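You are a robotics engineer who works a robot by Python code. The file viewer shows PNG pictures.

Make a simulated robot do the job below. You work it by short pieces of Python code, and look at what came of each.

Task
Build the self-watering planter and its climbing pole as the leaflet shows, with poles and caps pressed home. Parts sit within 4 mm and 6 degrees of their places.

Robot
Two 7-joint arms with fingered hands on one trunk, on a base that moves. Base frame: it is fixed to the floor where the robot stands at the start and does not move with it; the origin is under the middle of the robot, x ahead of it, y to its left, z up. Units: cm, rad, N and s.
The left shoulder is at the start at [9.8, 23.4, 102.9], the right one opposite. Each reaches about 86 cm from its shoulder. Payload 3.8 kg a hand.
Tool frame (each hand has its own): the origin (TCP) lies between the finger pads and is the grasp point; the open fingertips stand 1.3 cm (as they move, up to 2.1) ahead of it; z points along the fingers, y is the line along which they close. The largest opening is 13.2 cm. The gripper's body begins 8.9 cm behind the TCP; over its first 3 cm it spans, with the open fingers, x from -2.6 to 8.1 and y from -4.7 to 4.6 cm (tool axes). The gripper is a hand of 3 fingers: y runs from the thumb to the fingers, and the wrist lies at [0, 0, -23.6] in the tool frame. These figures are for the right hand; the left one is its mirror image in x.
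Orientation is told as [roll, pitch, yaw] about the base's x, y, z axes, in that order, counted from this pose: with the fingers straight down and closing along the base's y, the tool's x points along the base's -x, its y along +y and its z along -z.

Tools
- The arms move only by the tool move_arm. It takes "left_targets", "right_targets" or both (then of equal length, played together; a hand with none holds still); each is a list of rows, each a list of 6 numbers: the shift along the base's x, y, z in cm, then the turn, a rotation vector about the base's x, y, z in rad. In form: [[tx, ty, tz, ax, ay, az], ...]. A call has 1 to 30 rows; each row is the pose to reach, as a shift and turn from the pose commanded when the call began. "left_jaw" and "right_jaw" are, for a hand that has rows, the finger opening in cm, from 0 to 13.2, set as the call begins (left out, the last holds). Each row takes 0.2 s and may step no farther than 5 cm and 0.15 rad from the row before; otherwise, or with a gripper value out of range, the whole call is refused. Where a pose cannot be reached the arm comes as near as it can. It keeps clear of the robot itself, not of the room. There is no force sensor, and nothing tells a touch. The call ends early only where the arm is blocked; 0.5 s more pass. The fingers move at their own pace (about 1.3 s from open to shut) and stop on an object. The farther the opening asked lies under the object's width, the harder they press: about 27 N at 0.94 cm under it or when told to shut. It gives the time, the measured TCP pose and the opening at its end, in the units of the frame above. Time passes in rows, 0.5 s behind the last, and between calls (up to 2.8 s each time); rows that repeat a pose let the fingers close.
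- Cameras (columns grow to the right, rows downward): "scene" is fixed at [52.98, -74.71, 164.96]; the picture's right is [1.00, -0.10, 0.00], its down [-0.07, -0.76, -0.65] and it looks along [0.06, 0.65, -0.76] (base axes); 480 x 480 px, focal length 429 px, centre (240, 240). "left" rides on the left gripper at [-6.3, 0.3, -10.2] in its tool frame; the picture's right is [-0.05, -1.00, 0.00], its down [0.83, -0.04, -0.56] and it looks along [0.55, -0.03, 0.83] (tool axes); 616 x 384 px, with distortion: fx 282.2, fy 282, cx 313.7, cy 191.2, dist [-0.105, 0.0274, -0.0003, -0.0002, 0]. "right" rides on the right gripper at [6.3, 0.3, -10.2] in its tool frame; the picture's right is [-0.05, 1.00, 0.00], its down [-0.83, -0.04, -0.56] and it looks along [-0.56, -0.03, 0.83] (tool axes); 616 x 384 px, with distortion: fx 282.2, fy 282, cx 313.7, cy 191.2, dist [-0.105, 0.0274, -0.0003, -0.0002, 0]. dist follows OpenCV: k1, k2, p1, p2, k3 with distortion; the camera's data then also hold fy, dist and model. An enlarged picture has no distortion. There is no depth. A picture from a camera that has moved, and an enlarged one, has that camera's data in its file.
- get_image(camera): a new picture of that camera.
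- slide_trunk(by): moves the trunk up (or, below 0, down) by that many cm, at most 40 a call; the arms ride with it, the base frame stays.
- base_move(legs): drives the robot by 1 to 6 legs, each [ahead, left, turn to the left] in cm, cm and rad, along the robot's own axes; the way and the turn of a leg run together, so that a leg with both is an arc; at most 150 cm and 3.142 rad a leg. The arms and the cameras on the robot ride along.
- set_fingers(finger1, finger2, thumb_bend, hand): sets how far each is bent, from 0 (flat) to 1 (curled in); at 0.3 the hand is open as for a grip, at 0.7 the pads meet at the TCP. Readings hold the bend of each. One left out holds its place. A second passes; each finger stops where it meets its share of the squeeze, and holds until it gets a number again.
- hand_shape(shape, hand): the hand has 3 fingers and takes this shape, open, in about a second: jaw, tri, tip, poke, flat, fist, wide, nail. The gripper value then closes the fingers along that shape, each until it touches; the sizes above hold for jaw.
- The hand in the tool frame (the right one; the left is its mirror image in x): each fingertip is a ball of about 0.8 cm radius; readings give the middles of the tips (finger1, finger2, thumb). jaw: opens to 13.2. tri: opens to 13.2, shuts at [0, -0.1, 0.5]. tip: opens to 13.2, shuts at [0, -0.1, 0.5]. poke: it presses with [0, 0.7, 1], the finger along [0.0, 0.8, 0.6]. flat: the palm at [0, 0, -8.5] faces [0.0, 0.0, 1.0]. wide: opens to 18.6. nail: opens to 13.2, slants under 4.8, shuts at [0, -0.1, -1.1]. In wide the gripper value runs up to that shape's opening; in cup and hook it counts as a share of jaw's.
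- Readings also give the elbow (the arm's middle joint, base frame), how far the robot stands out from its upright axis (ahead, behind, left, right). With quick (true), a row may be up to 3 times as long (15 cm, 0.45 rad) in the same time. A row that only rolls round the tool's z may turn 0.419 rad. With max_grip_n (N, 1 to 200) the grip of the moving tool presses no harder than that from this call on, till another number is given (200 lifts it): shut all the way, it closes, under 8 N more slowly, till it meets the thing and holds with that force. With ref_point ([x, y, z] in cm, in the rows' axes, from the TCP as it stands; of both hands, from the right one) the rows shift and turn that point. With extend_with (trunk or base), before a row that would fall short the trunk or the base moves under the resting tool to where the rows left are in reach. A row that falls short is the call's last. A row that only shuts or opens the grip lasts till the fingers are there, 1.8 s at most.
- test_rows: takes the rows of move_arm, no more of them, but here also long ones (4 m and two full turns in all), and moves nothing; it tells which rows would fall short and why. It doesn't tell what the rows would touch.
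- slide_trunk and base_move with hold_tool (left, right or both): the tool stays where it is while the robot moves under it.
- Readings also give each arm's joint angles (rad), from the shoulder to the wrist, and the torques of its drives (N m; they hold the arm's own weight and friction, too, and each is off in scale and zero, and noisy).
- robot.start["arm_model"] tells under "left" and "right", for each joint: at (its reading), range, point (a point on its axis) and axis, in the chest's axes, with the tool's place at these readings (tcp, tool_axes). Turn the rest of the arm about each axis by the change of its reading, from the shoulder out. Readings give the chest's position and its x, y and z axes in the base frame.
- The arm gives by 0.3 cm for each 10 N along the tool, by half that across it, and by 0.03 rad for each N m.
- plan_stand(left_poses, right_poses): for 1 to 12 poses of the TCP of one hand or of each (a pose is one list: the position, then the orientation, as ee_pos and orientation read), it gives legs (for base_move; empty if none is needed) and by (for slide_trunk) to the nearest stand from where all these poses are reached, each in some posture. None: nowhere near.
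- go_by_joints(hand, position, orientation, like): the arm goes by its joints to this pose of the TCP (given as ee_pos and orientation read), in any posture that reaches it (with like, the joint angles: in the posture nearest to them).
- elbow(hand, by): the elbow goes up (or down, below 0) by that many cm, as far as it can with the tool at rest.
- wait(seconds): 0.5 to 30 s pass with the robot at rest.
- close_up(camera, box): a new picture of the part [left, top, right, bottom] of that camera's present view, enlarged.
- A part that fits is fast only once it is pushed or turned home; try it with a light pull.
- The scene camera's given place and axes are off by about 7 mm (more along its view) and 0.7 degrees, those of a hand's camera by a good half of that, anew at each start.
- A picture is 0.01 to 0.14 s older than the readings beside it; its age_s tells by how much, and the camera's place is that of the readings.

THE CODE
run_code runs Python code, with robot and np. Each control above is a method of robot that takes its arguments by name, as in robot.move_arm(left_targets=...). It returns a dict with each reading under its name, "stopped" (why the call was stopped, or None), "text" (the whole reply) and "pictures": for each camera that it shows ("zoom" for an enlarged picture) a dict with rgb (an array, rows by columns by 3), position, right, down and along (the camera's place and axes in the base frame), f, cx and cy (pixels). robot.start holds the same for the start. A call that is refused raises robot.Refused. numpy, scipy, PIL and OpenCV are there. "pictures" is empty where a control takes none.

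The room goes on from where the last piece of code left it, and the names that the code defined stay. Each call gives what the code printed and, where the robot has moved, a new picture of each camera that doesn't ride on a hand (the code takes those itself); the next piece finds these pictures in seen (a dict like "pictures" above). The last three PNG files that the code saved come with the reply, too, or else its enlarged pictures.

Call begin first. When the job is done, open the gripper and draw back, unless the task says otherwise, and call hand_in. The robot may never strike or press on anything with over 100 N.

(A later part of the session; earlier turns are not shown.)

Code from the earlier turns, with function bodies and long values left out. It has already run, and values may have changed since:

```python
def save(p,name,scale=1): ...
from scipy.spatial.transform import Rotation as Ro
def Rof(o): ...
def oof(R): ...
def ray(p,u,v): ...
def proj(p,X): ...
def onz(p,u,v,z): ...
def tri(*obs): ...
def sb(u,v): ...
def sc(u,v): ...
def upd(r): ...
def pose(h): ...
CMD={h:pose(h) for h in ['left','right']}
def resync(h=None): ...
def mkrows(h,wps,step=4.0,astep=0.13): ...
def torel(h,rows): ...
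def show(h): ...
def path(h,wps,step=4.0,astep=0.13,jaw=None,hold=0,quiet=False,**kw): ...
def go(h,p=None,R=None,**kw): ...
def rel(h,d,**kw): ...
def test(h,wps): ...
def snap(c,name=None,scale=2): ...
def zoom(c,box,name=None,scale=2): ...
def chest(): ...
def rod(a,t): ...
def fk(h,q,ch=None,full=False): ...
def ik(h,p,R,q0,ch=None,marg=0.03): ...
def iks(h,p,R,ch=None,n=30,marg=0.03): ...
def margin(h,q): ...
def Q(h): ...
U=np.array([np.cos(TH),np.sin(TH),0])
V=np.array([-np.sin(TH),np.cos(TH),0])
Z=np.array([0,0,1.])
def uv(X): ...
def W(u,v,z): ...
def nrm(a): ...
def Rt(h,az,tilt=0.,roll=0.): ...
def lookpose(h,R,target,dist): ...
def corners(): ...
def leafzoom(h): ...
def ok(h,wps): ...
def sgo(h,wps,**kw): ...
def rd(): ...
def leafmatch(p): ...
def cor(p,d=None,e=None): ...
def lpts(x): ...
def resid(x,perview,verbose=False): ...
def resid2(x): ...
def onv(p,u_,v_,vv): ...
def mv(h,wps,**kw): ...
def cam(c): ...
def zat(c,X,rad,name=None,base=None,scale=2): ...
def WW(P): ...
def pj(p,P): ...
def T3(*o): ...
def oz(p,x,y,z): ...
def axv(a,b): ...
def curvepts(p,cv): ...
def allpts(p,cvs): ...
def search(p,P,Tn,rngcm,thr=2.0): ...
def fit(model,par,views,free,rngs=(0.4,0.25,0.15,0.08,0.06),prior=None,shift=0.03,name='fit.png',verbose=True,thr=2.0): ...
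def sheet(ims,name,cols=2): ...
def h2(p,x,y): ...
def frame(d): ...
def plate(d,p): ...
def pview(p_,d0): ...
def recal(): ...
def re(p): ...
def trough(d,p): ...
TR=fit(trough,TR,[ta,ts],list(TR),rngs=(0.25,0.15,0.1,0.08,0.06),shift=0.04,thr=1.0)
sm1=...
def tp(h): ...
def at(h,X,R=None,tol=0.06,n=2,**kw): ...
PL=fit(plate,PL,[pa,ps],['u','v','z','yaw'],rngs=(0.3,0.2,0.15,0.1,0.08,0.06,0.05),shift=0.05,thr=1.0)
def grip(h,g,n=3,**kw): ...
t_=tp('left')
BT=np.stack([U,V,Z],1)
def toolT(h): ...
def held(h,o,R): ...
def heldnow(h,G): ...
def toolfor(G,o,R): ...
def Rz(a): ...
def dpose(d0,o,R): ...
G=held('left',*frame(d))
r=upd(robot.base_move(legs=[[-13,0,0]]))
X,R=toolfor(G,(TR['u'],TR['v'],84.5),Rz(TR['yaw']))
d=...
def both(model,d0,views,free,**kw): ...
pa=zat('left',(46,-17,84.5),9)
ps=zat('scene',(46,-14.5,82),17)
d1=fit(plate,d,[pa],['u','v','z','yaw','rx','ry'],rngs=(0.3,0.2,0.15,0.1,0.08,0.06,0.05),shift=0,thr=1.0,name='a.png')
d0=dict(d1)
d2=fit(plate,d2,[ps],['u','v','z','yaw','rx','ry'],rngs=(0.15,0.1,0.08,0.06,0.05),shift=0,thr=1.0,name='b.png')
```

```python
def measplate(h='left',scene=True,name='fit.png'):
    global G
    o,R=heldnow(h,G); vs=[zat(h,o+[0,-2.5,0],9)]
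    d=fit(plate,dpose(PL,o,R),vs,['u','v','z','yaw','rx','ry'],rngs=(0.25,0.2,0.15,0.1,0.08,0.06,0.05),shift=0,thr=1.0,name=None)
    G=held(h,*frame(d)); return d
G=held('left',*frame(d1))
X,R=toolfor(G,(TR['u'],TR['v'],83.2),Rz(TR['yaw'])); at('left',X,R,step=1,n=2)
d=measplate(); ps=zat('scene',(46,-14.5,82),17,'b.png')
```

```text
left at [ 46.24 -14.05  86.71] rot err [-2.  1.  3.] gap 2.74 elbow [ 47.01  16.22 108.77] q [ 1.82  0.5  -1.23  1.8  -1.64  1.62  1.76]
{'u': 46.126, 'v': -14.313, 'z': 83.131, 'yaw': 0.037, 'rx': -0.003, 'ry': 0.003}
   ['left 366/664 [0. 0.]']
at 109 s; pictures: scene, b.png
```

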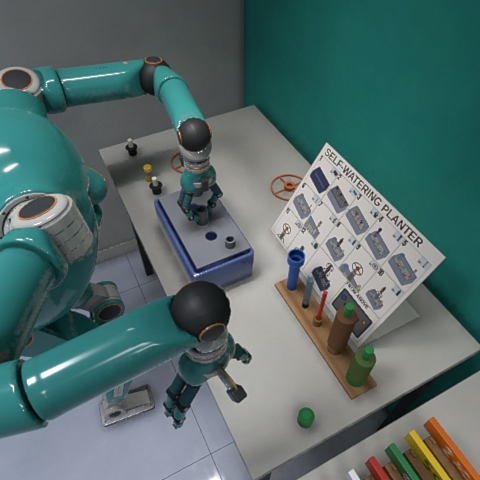

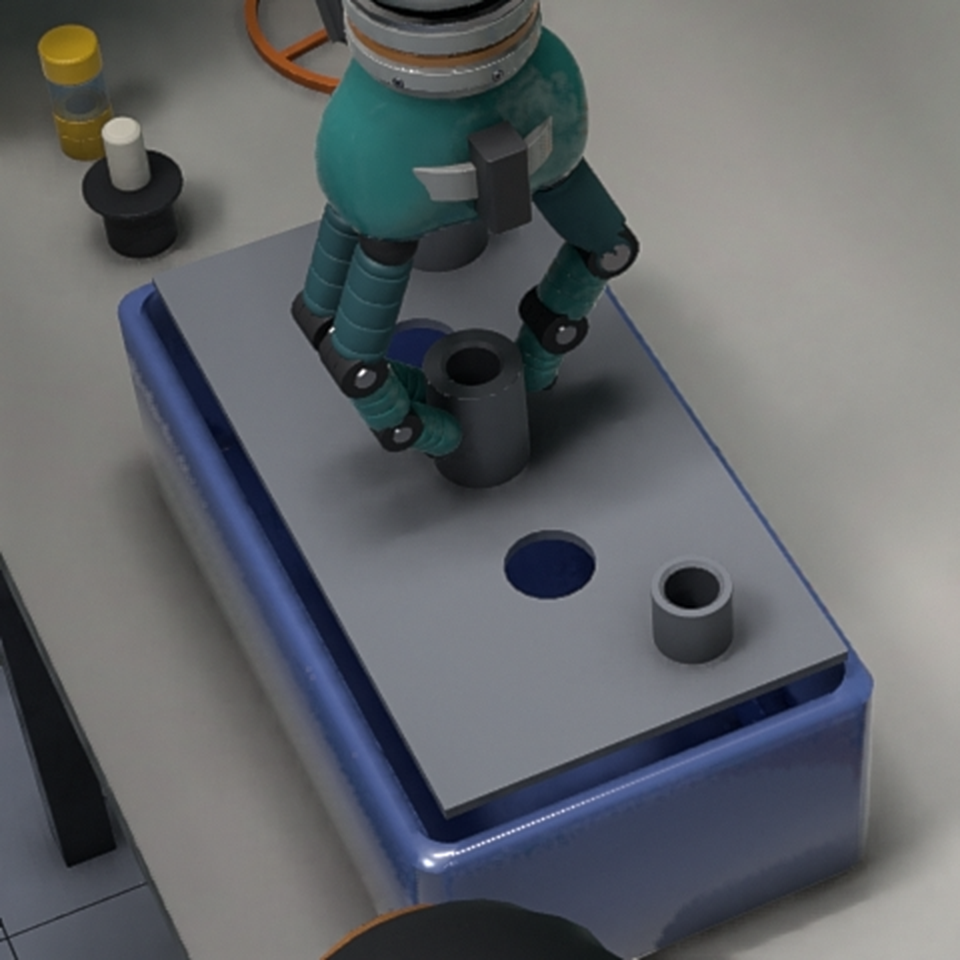

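```python
def step(h,d,st=0.5,hold=0,rot=None,**kw):
    """relative move in the table frame from the commanded pose"""
    R=None if rot is None else Ro.from_rotvec(BT@np.array(rot,float)).as_matrix()@CMD[h][1]
    r=go(h,CMD[h][0]+W(*d),R,step=st,hold=hold,quiet=True,**kw)
    print(h,'tcp',tp(h),'lag',uv(pose(h)[0]-CMD[h][0]),'rot',np.round(uv(Ro.from_matrix(pose(h)[1]@CMD[h][1].T).as_rotvec())*1000),'gap',r[h+'_finger_gap'],'tau',r[h+'_joint torques'])
    return r
resync('left')
step('left',(-0.06,-0.14,-0.2)); d=measplate()
step('left',(0,0,-1.8),st=0.3); d=measplate(); ps=zat('scene',(46,-14.5,82),17,'b.png')
```

```text
left tcp [ 46.29 -14.14  86.64] lag [0.11 0.05 0.13] rot [0. 0. 0.] gap 2.74 tau [16.67, 1.73, 7.27, -0.4, 0.07, 0.02, 0.01]
{'u': 46.223, 'v': -14.47, 'z': 83.014, 'yaw': 0.035, 'rx': -0.003, 'ry': 0.001}
   ['left 350/664 [0. 0.]']
left tcp [ 46.24 -14.19  84.97] lag [0.06 0.   0.26] rot [  5. -12.  -6.] gap 2.81 tau [15.64, 2.06, 5.2, -1.16, -0.43, 0.09, 0.07]
{'u': 46.299, 'v': -14.087, 'z': 82.046, 'yaw': 0.026, 'rx': 0.031, 'ry': -0.044}
   ['left 197/664 [0. 0.]']
at 112 s; pictures: scene, b.png
```

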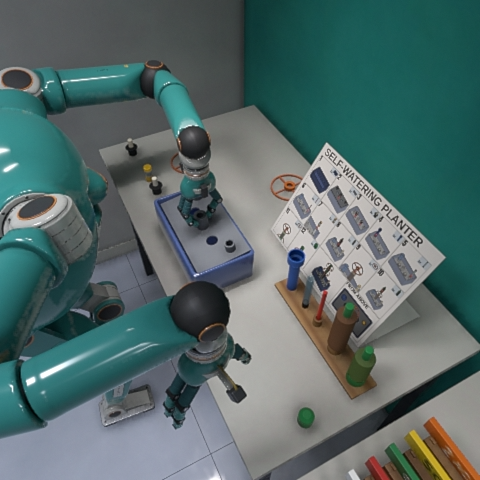

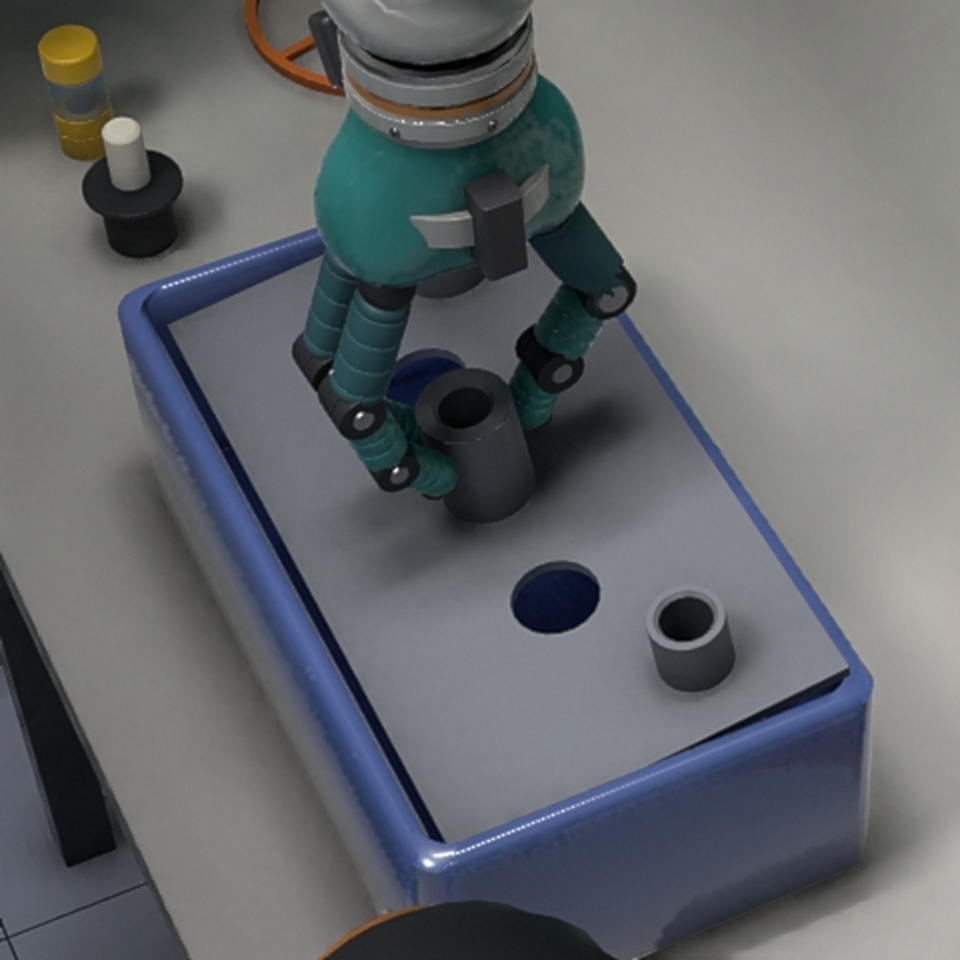

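```python
step('left',(-0.1,0,1.8),st=0.4); rd()
pa=zat('left',(46,-17,83),9); ps=zat('scene',(46,-14.5,82),17)
def multi(model,d0,views,free,key,vals,**kw):
    best=None
    for v_ in vals:
        dd=dict(d0); dd.update(v_); dd=fit(model,dd,views,free,name=None,verbose=False,**kw)
        sc_=0
        for p_ in views:
            P,Tn=allpts(p_,model(dd,p_)); e,n,g,sc=search(p_,P,Tn,0.06,1.0); sc_+=(g&(abs(((pj(p_,P)-e)*n).sum(1))/sc<0.03)).sum()
        print(v_,sc_)
        if best is None or sc_>best[0]: best=(sc_,dd)
    return best[1]
t_=tp('left'); F6=['u','v','z','yaw','rx','ry']
d=multi(plate,dpose(PL,t_+[-0.05,-0.2,-3.4],Rz(0.033)),[pa],F6,None,[dict(ry=a,u=t_[0]-0.1-3*a) for a in (0,-0.05,-0.1,-0.15)],rngs=(0.4,0.3,0.2,0.15,0.1,0.08,0.06),shift=0,thr=1.0)
d=fit(plate,d,[pa,ps],F6,rngs=(0.25,0.2,0.15,0.1,0.08,0.06,0.05),shift=0.1,thr=1.0)
```

```text
left tcp [ 45.99 -14.26  86.71] lag [-0.09 -0.08  0.2 ] rot [ 5. -3. -6.] gap 2.73 tau [16.68, 2.58, 7.16, -0.26, 0.09, 0.03, -0.01]
{'ry': 0, 'u': np.float64(45.89649529162835)} 370
{'ry': -0.05, 'u': np.float64(46.04649529162835)} 370
{'ry': -0.1, 'u': np.float64(46.196495291628345)} 370
{'ry': -0.15, 'u': np.float64(46.34649529162835)} 370
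{'u': 45.984, 'v': -14.38, 'z': 83.12, 'yaw': 0.023, 'rx': -0.009, 'ry': -0.01}
   ['left 375/664 [0.03 0.02]', 'scene 400/664 [0.14 0.02]']
at 114 s; pictures: scene, fit.png
```

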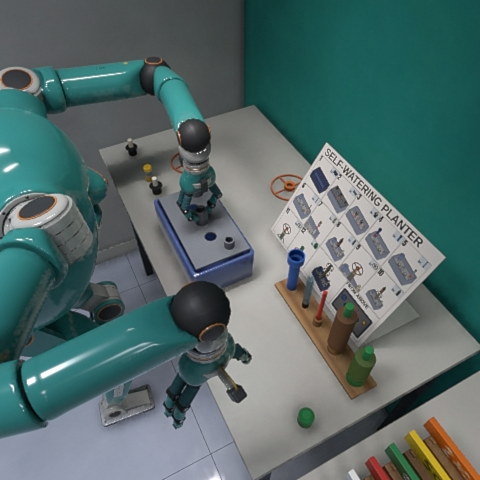

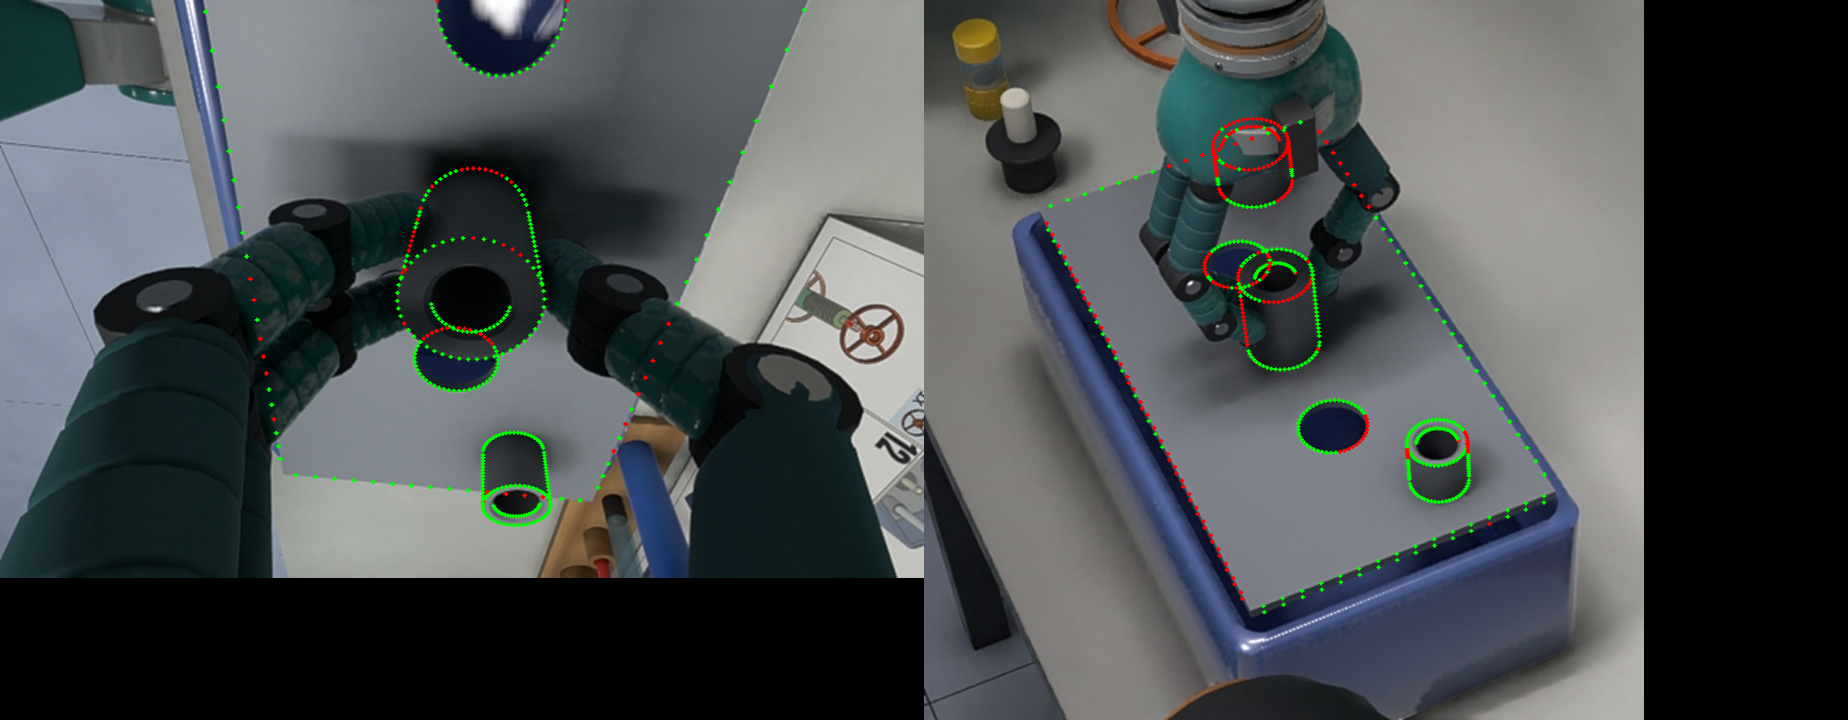

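```python
G=held('left',*frame(d))
step('left',(0,0.0,-0.4),rot=(0.008,0.008,0.01)); d=measplate()
step('left',(0,0,-1.2),st=0.3); d=measplate(); ps=zat('scene',(46,-14.5,82),17,'b.png')
```

```text
left tcp [ 46.18 -14.16  86.21] lag [0.11 0.02 0.1 ] rot [ 1.  1. -6.] gap 2.73 tau [16.89, 2.26, 7.21, -0.31, 0.04, 0.01, 0.02]
{'u': 46.076, 'v': -14.367, 'z': 82.806, 'yaw': 0.029, 'rx': -0.007, 'ry': -0.003}
   ['left 385/664 [0. 0.]']
left tcp [ 46.17 -14.37  85.17] lag [ 0.09 -0.19  0.26] rot [  6. -10.  -6.] gap 2.79 tau [15.2, 2.22, 5.62, -0.42, -0.09, -0.09, 0.1]
{'u': 46.122, 'v': -14.557, 'z': 81.74, 'yaw': 0.045, 'rx': -0.015, 'ry': -0.052}
   ['left 222/664 [0. 0.]']
at 115 s; pictures: scene, b.png
```

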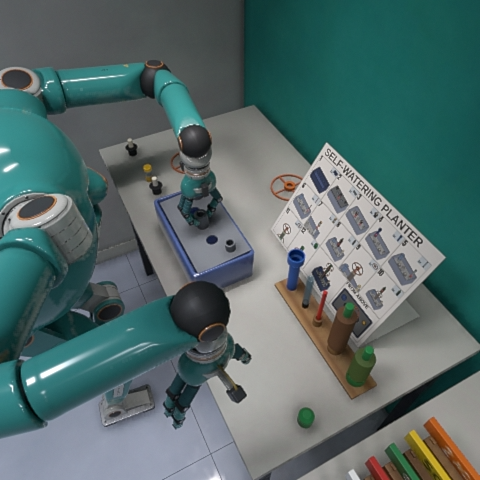

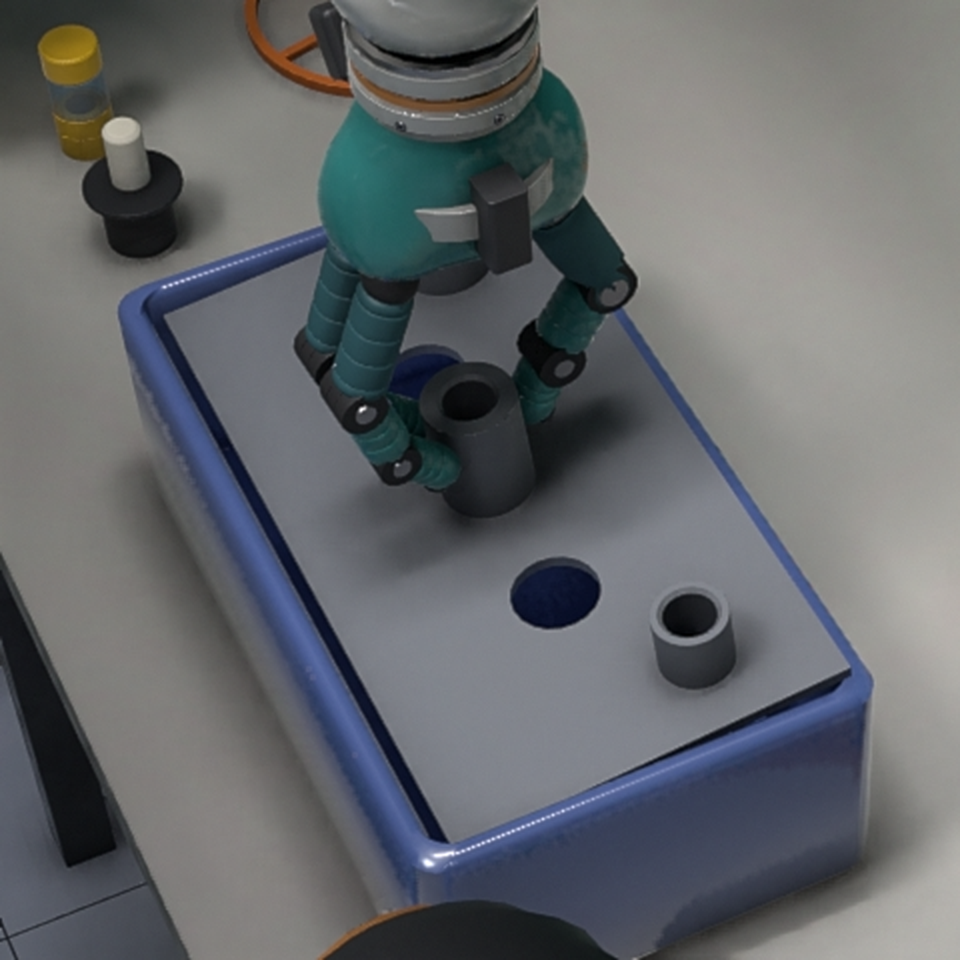

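```python
zs=[zat('scene',X,3) for X in [(54,-28,82),(39,-28.5,82),(38,-1,82)]]
sheet(zs,'a.png'); p=cam('left'); save(p,'b.png',2)
```

```text
at 115 s; pictures: a.png, b.png
```

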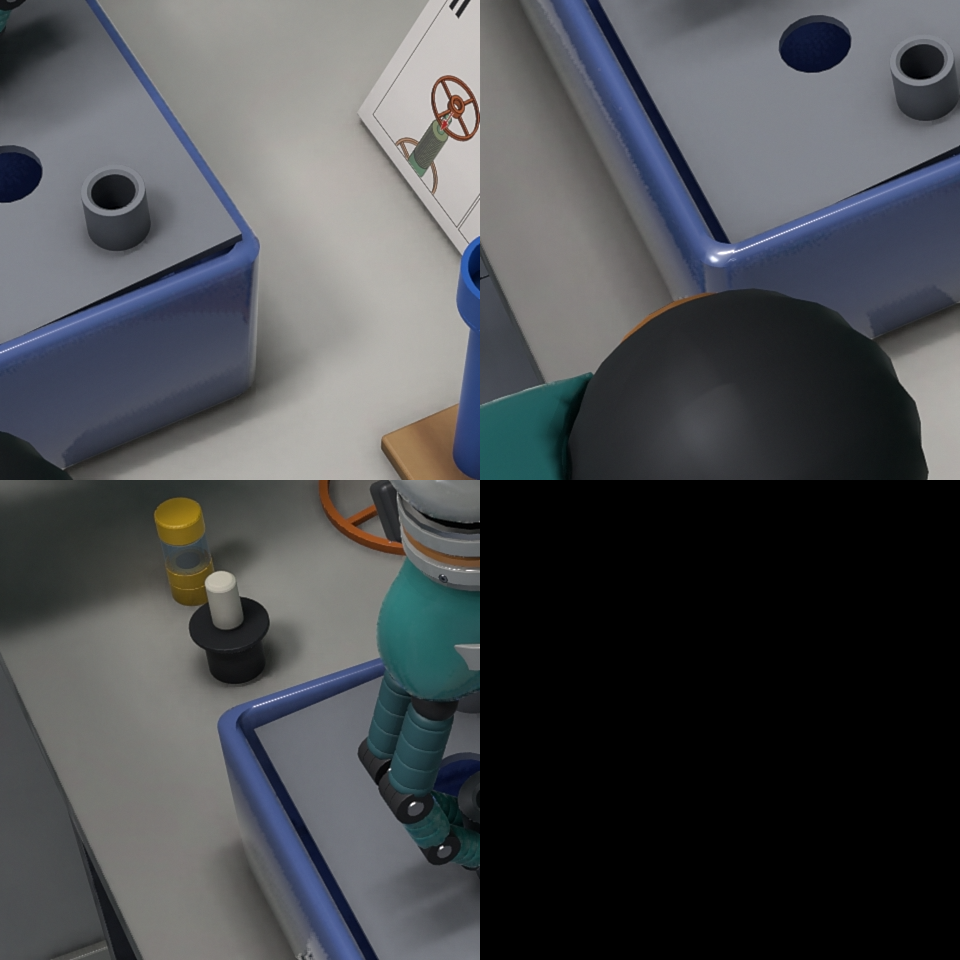

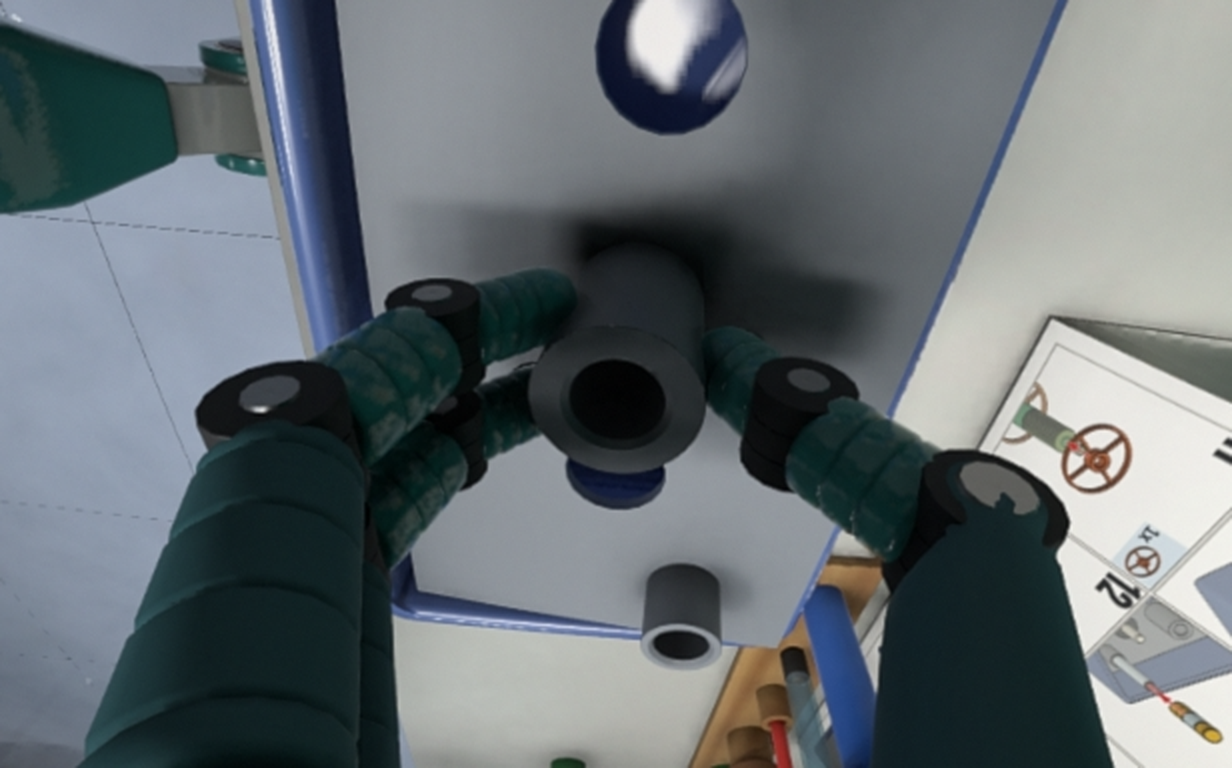

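```python
step('left',(-0.4,0.08,0),st=0.15); d=measplate(); ps=zat('scene',(46,-14.5,82),17,'b.png')
```

```text
left tcp [ 45.81 -14.14  84.88] lag [ 0.13 -0.03 -0.03] rot [ 4. -5. -8.] gap 2.67 tau [16.44, 2.78, 7.08, -0.08, 0.18, 0.03, 0.02]
{'u': 45.915, 'v': -14.159, 'z': 81.423, 'yaw': 0.024, 'rx': -0.0, 'ry': -0.019}
   ['left 377/664 [0. 0.]']
at 116 s; pictures: scene, b.png
```

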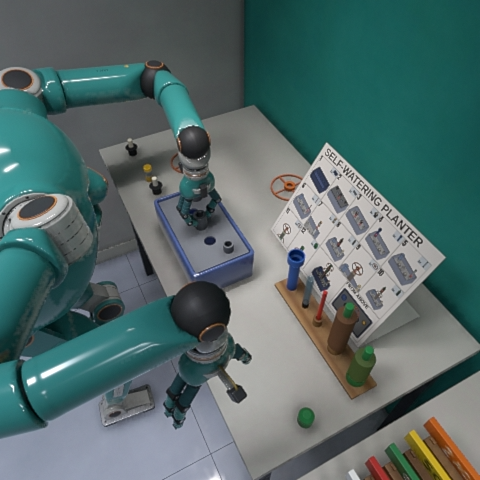

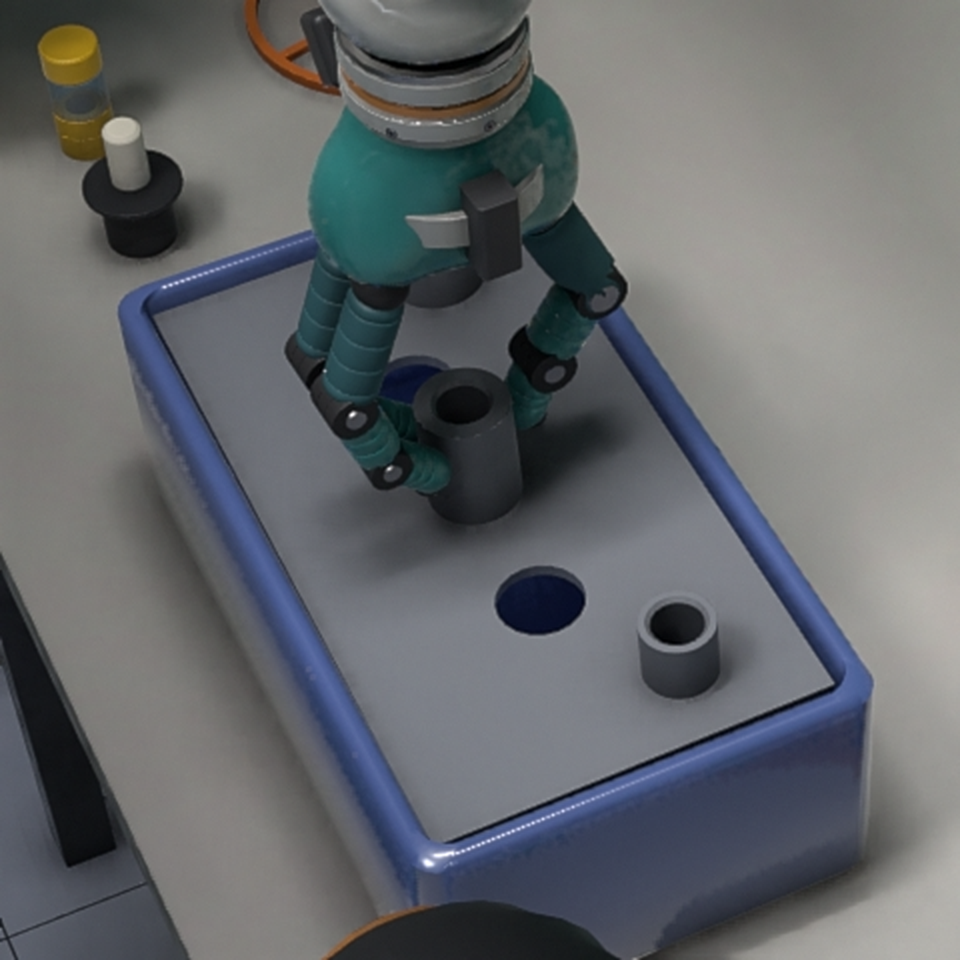

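```python
step('left',(0.03,-0.15,-2.2),st=0.4,rot=(0,0,0.008)); d=measplate()
if abs(d['rx'])<0.03 and abs(d['ry'])<0.04:
    step('left',(0,0,-(d['z']-76.9)),st=0.4); d=measplate()
ps=zat('scene',(46,-14.5,82),17,'b.png')
```

```text
left tcp [ 45.9  -14.27  82.81] lag [ 0.19 -0.02  0.1 ] rot [ 4.  2. -5.] gap 2.66 tau [16.59, 2.68, 7.01, 0.6, 0.04, 0.08, 0.02]
{'u': 45.871, 'v': -14.551, 'z': 79.349, 'yaw': 0.034, 'rx': -0.005, 'ry': -0.014}
   ['left 377/664 [0. 0.]']
left tcp [ 45.81 -14.14  80.36] lag [0.1  0.11 0.1 ] rot [ 3. -2. -4.] gap 2.66 tau [16.72, 1.99, 7.04, 0.95, 0.04, 0.01, 0.07]
{'u': 45.789, 'v': -14.373, 'z': 76.872, 'yaw': 0.034, 'rx': -0.004, 'ry': -0.013}
   ['left 385/664 [0. 0.]']
at 120 s; pictures: scene, b.png
```

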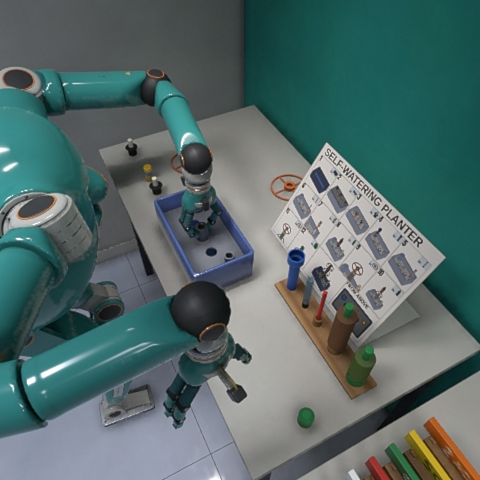

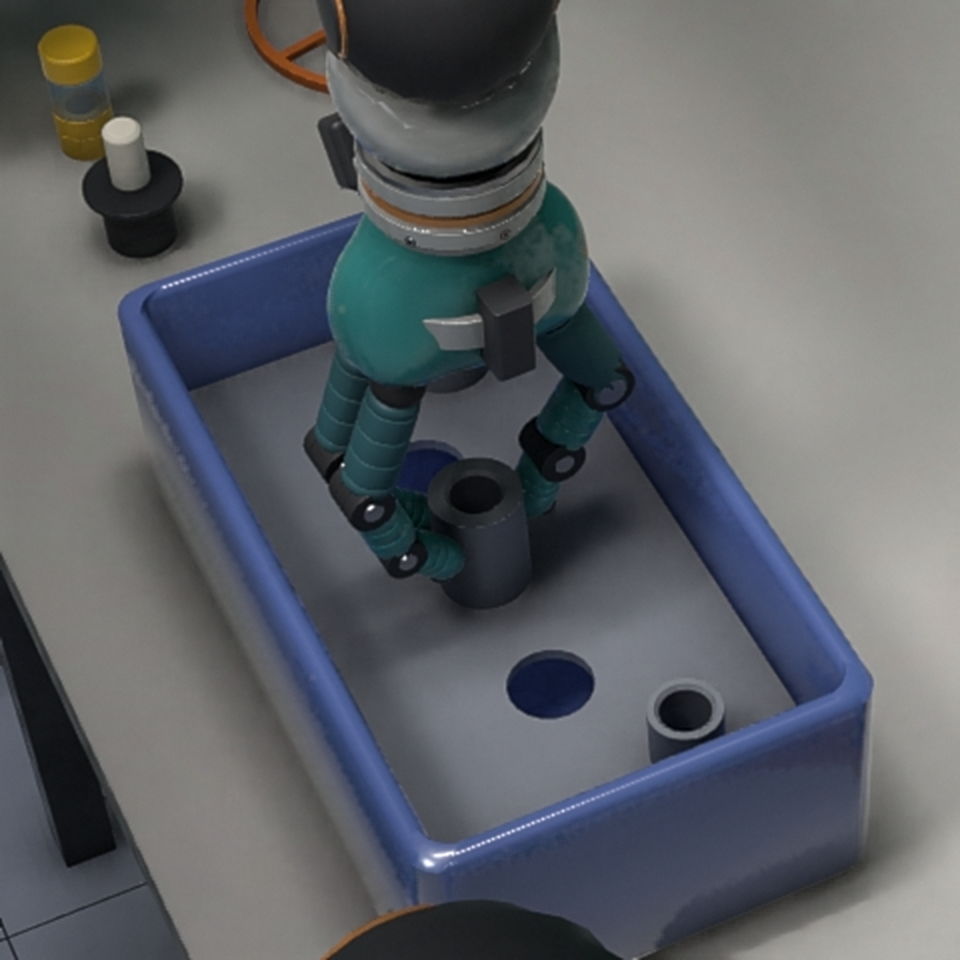

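```python
step('left',(0.1,0,-0.4),st=0.2); d=measplate()
step('left',(0,0,-0.3),st=0.2); d=measplate()
grip('left',5.0,n=4)
step('left',(0,0,6),st=1.5)
at('left',(46,-12,90),Rt('left',np.pi/2),n=0,jaw=9)
pa=zat('left',(46,-16,77),10); ps=zat('scene',(46,-14.5,79),15)
d['rx']=d['ry']=0
d=fit(plate,d,[pa],['u','v','z','yaw'],rngs=(0.3,0.2,0.15,0.1,0.08,0.06,0.05),shift=0,thr=1.0,name=None)
d=fit(plate,d,[pa,ps],F6,rngs=(0.15,0.1,0.08,0.06,0.05),shift=0.06,thr=1.0); PL=d
```

```text
left tcp [ 46.   -14.15  80.03] lag [0.19 0.11 0.17] rot [ 3. -2. -4.] gap 2.66 tau [16.24, 1.6, 6.89, -0.06, 0.02, 0.0, 0.01]
{'u': 46.001, 'v': -14.209, 'z': 76.545, 'yaw': 0.036, 'rx': 0.001, 'ry': -0.01}
   ['left 382/664 [0. 0.]']
left tcp [ 45.88 -14.16  79.84] lag [0.07 0.1  0.28] rot [ 3. -2. -4.] gap 2.73 tau [14.71, 1.27, 5.61, 0.01, -0.04, -0.11, 0.05]
{'u': 45.841, 'v': -14.231, 'z': 76.474, 'yaw': 0.03, 'rx': 0.002, 'ry': 0.001}
   ['left 390/664 [0. 0.]']
gap 5.03 tips [[-1.2, 3.3, 0.48], [1.21, 3.25, 0.6], [0.09, -3.39, 0.46]] tcp [ 46.   -14.16  79.72] 
left tcp [ 45.89 -14.4   85.66] lag [ 0.08 -0.14  0.1 ] rot [ 3. -2. -4.] gap 5.03 tau [16.7, 1.68, 6.69, -0.33, 0.13, 0.16, 0.06]
left at [ 45.9  -11.84  90.04] rot err [2. 1. 2.] gap 8.62 elbow [ 46.66  17.87 111.  ] q [ 1.86  0.57 -1.19  1.87 -1.58  1.66  1.7 ]
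{'u': 45.919, 'v': -14.389, 'z': 76.431, 'yaw': 0.03}
   ['left 424/664 [-0. -0.]']
{'u': 45.941, 'v': -14.375, 'z': 76.446, 'yaw': 0.031, 'rx': 0.002, 'ry': -0.0}
   ['left 440/664 [-0.02  0.01]', 'scene 494/664 [0.02 0.05]']
at 125 s; pictures: scene, fit.png
```

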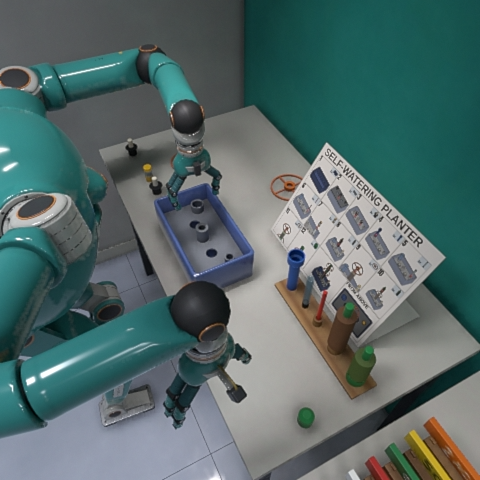

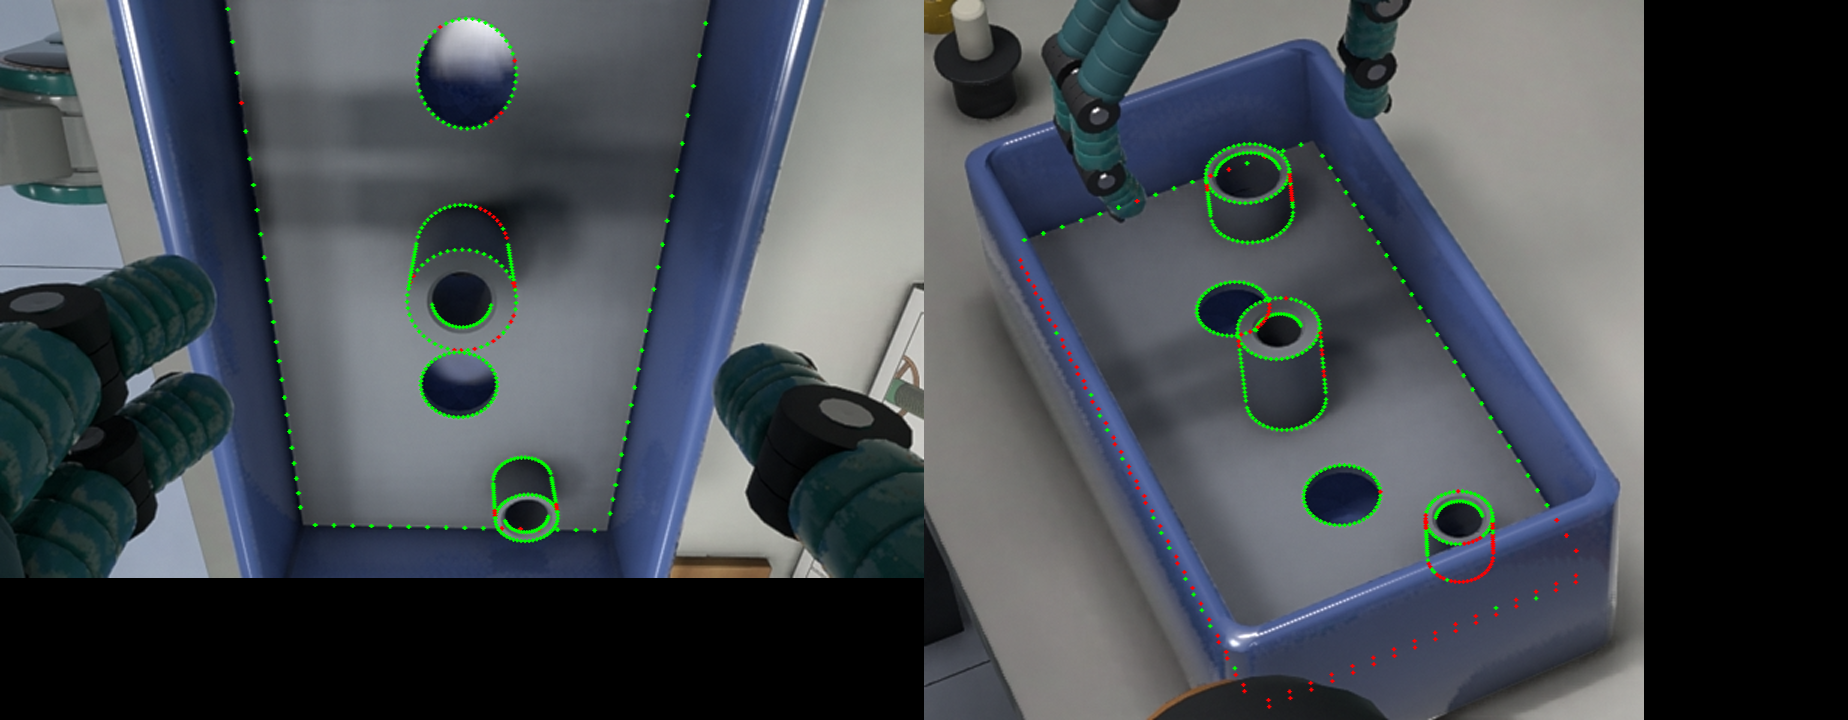

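```python
PLV=[pa]
at('left',(46,0,92),Rt('left',1.0),n=0)
at('left',(44,13.4,88),Rt('left',0),n=0)
ims=[]
for sh in ['tri','tip','jaw']:
    r=upd(robot.hand_shape(shape=sh,hand='left')); print(sh,r['left_fingertips'])
    for g in (4,1.5,0):
        grip('left',g,n=4)
        if g==1.5: ims.append(cam('left'))
sheet(ims,'a.png'); grip('left',6)
```

```text
left at [45.97 -0.16 91.9 ] rot err [-1. -4. -7.] gap 8.68 elbow [ 43.78  29.34 112.37] q [ 1.76  0.93 -1.09  2.13 -1.51  1.68  1.01]
left at [44.16 13.3  87.95] rot err [ 1. -4.  4.] gap 8.68 elbow [ 33.7   41.08 112.42] q [ 1.5   1.38 -1.04  2.33 -1.56  1.54 -0.26]
tri [[-1.18, 7.37, 0.55], [1.22, 7.41, 0.46], [-0.02, -7.35, 0.6]]
gap 4.09 tips [[-1.19, 2.83, 0.46], [1.24, 2.81, 0.48], [0.07, -2.89, 0.4]] tcp [44.15 13.3  87.96] 
gap 1.5 tips [[-1.25, 1.43, 0.61], [1.16, 1.49, 0.51], [-0.07, -1.54, 0.41]] tcp [44.15 13.3  87.96] 
gap 0.02 tips [[-1.16, 0.29, 0.23], [1.2, 0.1, 0.36], [-0.06, -0.02, 0.12]] tcp [44.15 13.3  87.96] 
tip [[-1.16, 6.88, 0.7], [1.26, 6.61, 0.81], [0.04, -6.86, 0.72]]
gap 3.87 tips [[-1.24, 2.8, 0.53], [1.17, 2.79, 0.52], [0.04, -2.9, 0.36]] tcp [44.15 13.3  87.96] 
gap 1.33 tips [[-1.2, 1.49, 0.61], [1.18, 1.59, 0.63], [0.11, -1.61, 0.36]] tcp [44.15 13.3  87.96] 
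gap 0.0 tips [[-1.21, 0.08, 0.38], [1.16, 0.14, 0.29], [-0.01, -0.07, 0.02]] tcp [44.15 13.3  87.96] 
jaw [[-1.2, 7.13, 0.67], [1.13, 6.55, 0.79], [-0.01, -6.89, 0.6]]
gap 3.91 tips [[-1.22, 2.65, 0.5], [1.23, 2.81, 0.54], [0.0, -2.95, 0.38]] tcp [44.15 13.3  87.96] 
gap 1.46 tips [[-1.18, 1.57, 0.44], [1.28, 1.55, 0.45], [0.01, -1.64, 0.4]] tcp [44.15 13.3  87.96] 
gap 0.01 tips [[-1.22, 0.14, 0.28], [1.17, 0.19, 0.4], [0.07, -0.14, 0.05]] tcp [44.15 13.3  87.96] 
gap 5.99 tips [[-1.18, 3.74, 0.47], [1.19, 3.82, 0.58], [-0.01, -3.9, 0.45]] tcp [44.15 13.3  87.96]
at 151 s; pictures: scene, a.png
```

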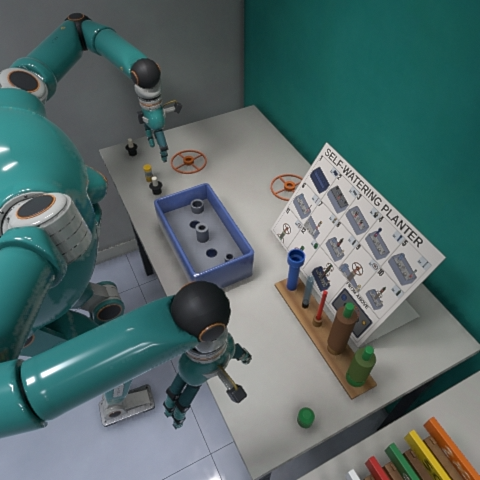

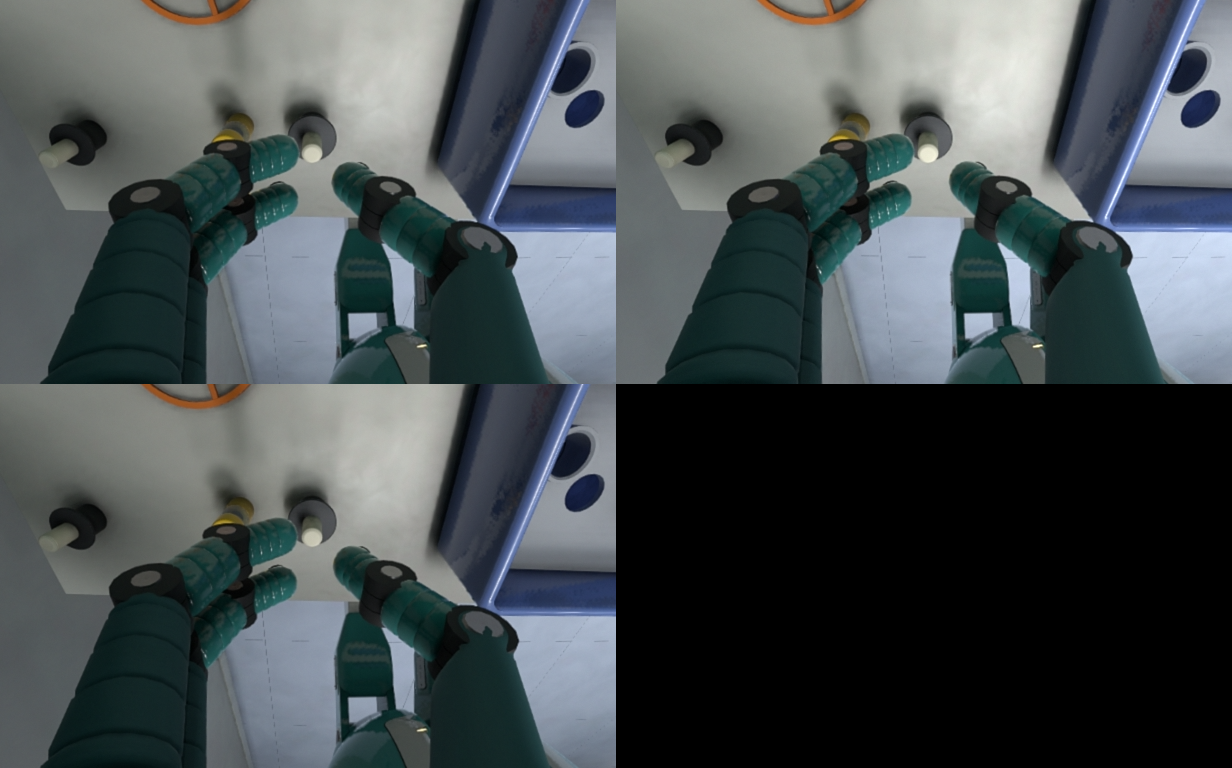

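```python
r=upd(robot.base_move(legs=[[0,-6,0]])); resync(); print(r['stopped'],uv(r['robot x, y, heading'][:2]+[0]))
at('left',(41,13.45,83),Rt('left',np.pi/2),n=0,jaw=5)
def axis(d): return np.array([d['u'],d['v'],d['z']]),axv(d.get('au',0),d.get('av',0))
def wick(d,p):
    o,a=axis(d)
    return [('c',o+a*0.05,a,d['r0'],'front'),('s',o+a*0.1,o+a*1.0,d['r0']),('c',o+a*d['h1'],a,d['r1'],'back'),('c',o+a*(d['h1']-d['t']),a,d['r1'],'front'),('c',o+a*d['h1'],a,d['r2'],'front'),('s',o+a*d['h1'],o+a*(d['h2']-0.2),d['r2']),('c',o+a*(d['h2']-0.1),a,d['r2']-0.03,'back')]
pa=zat('left',(41,13.45,75),4); ps=zat('scene',(41,13.45,75),5)
WK=dict(u=41,v=13.45,z=72,r0=1.45,h1=2.85,t=0.2,r1=2.05,r2=0.76,h2=6.0)
WK=fit(wick,WK,[pa,ps,re(sm1[0])],[k for k in WK if k!='z'],rngs=(0.25,0.2,0.15,0.1,0.08,0.06),shift=0.08)
```

```text
None [  6.49 -14.19   0.  ]
left at [40.93 13.4  82.77] rot err [-2.  2.  0.] gap 4.92 elbow [ 26.96  39.   113.3 ] q [ 1.24  1.58 -1.04  2.41 -1.7   1.35  1.18]
{'u': 40.834, 'v': 13.314, 'r0': 1.48, 'h1': 3.024, 't': 0.088, 'r1': 2.087, 'r2': 0.798, 'h2': 6.001}
   ['left 118/184 [-0.02  0.05]', 'scene 148/184 [ 0.03 -0.06]', 'left 141/184 [-0.04  0.06]']
at 155 s; pictures: scene, fit.png
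```

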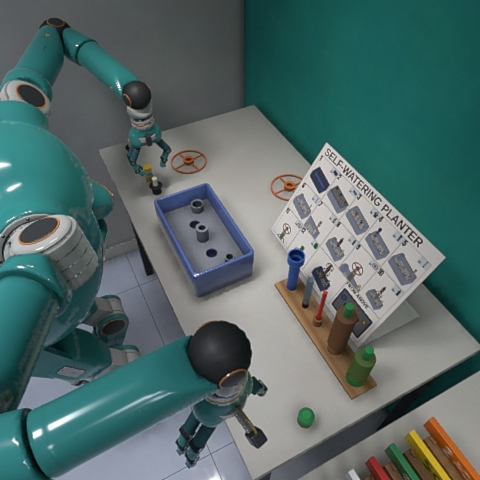

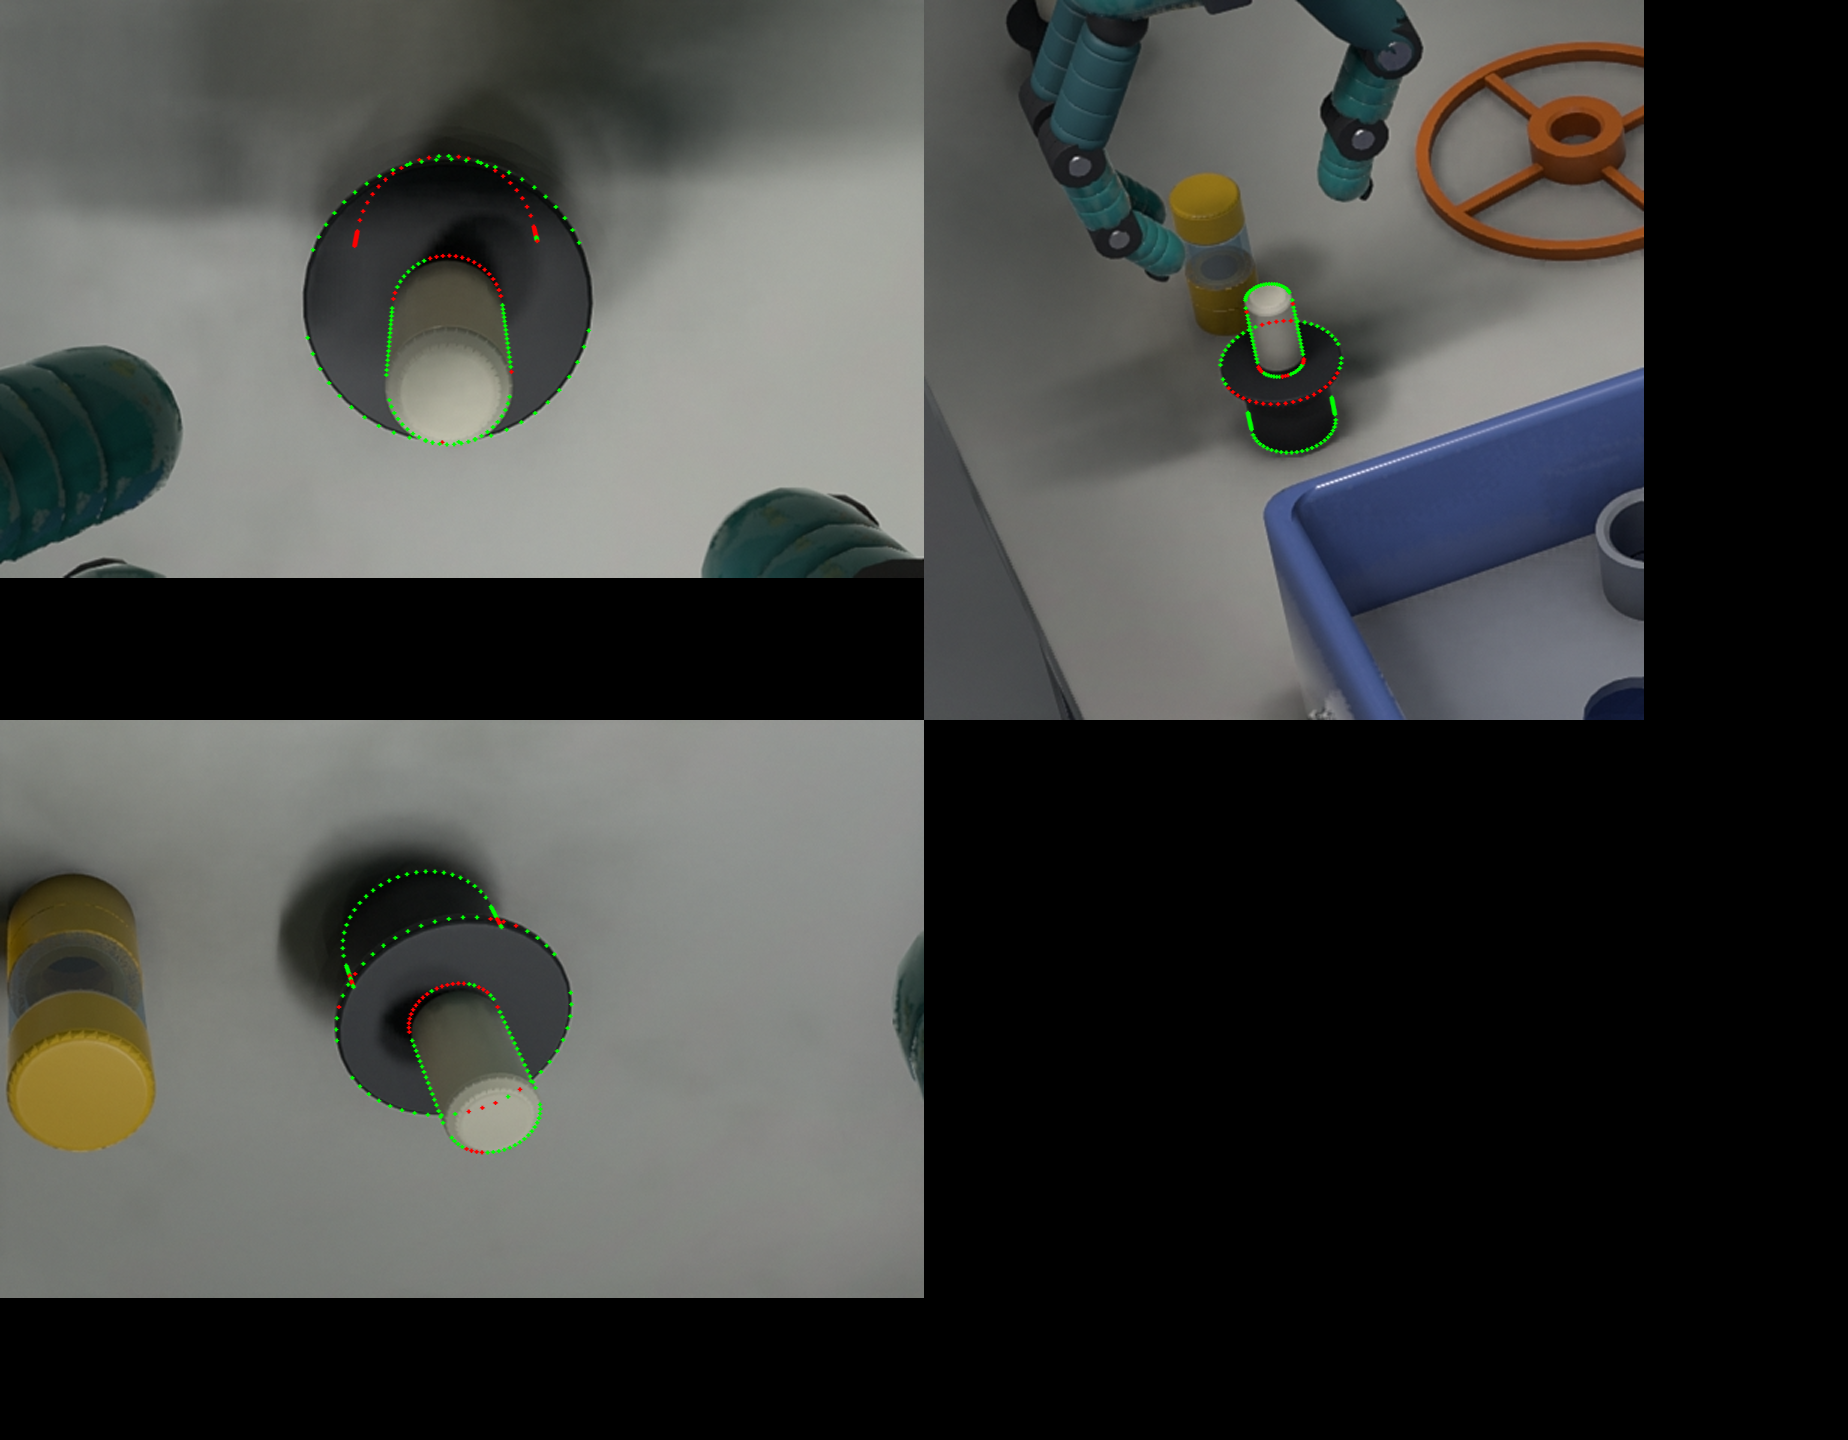

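```python
WK['h1']=3.05; WK['t']=0.15
def graspat(h,X,R,cy,**kw):
    y=(BT.T@R)[:,1]; return at(h,np.array(X)-cy*y,R,**kw)
graspat('left',(WK['u'],WK['v'],77.2),Rt('left',np.pi/2),0.25,n=1,tol=0.15,step=2,jaw=3.5)
pa=zat('left',(41,13.3,76),4); d=fit(wick,WK,[pa],['u','v'],rngs=(0.25,0.15,0.1,0.06),shift=0); print(held('left',axis(d)[0],np.eye(3))[0])
```

```text
left at [41.13 13.54 77.23] rot err [-2. -0.  0.] gap 3.56 elbow [ 28.13  38.6  110.36] q [ 1.18  1.51 -1.14  2.36 -1.85  1.28  1.19]
{'u': 40.976, 'v': 13.351}
   ['left 118/184 [ 0. -0.]']
[0.18 0.15 5.23]
at 157 s; pictures: scene, fit.png
```

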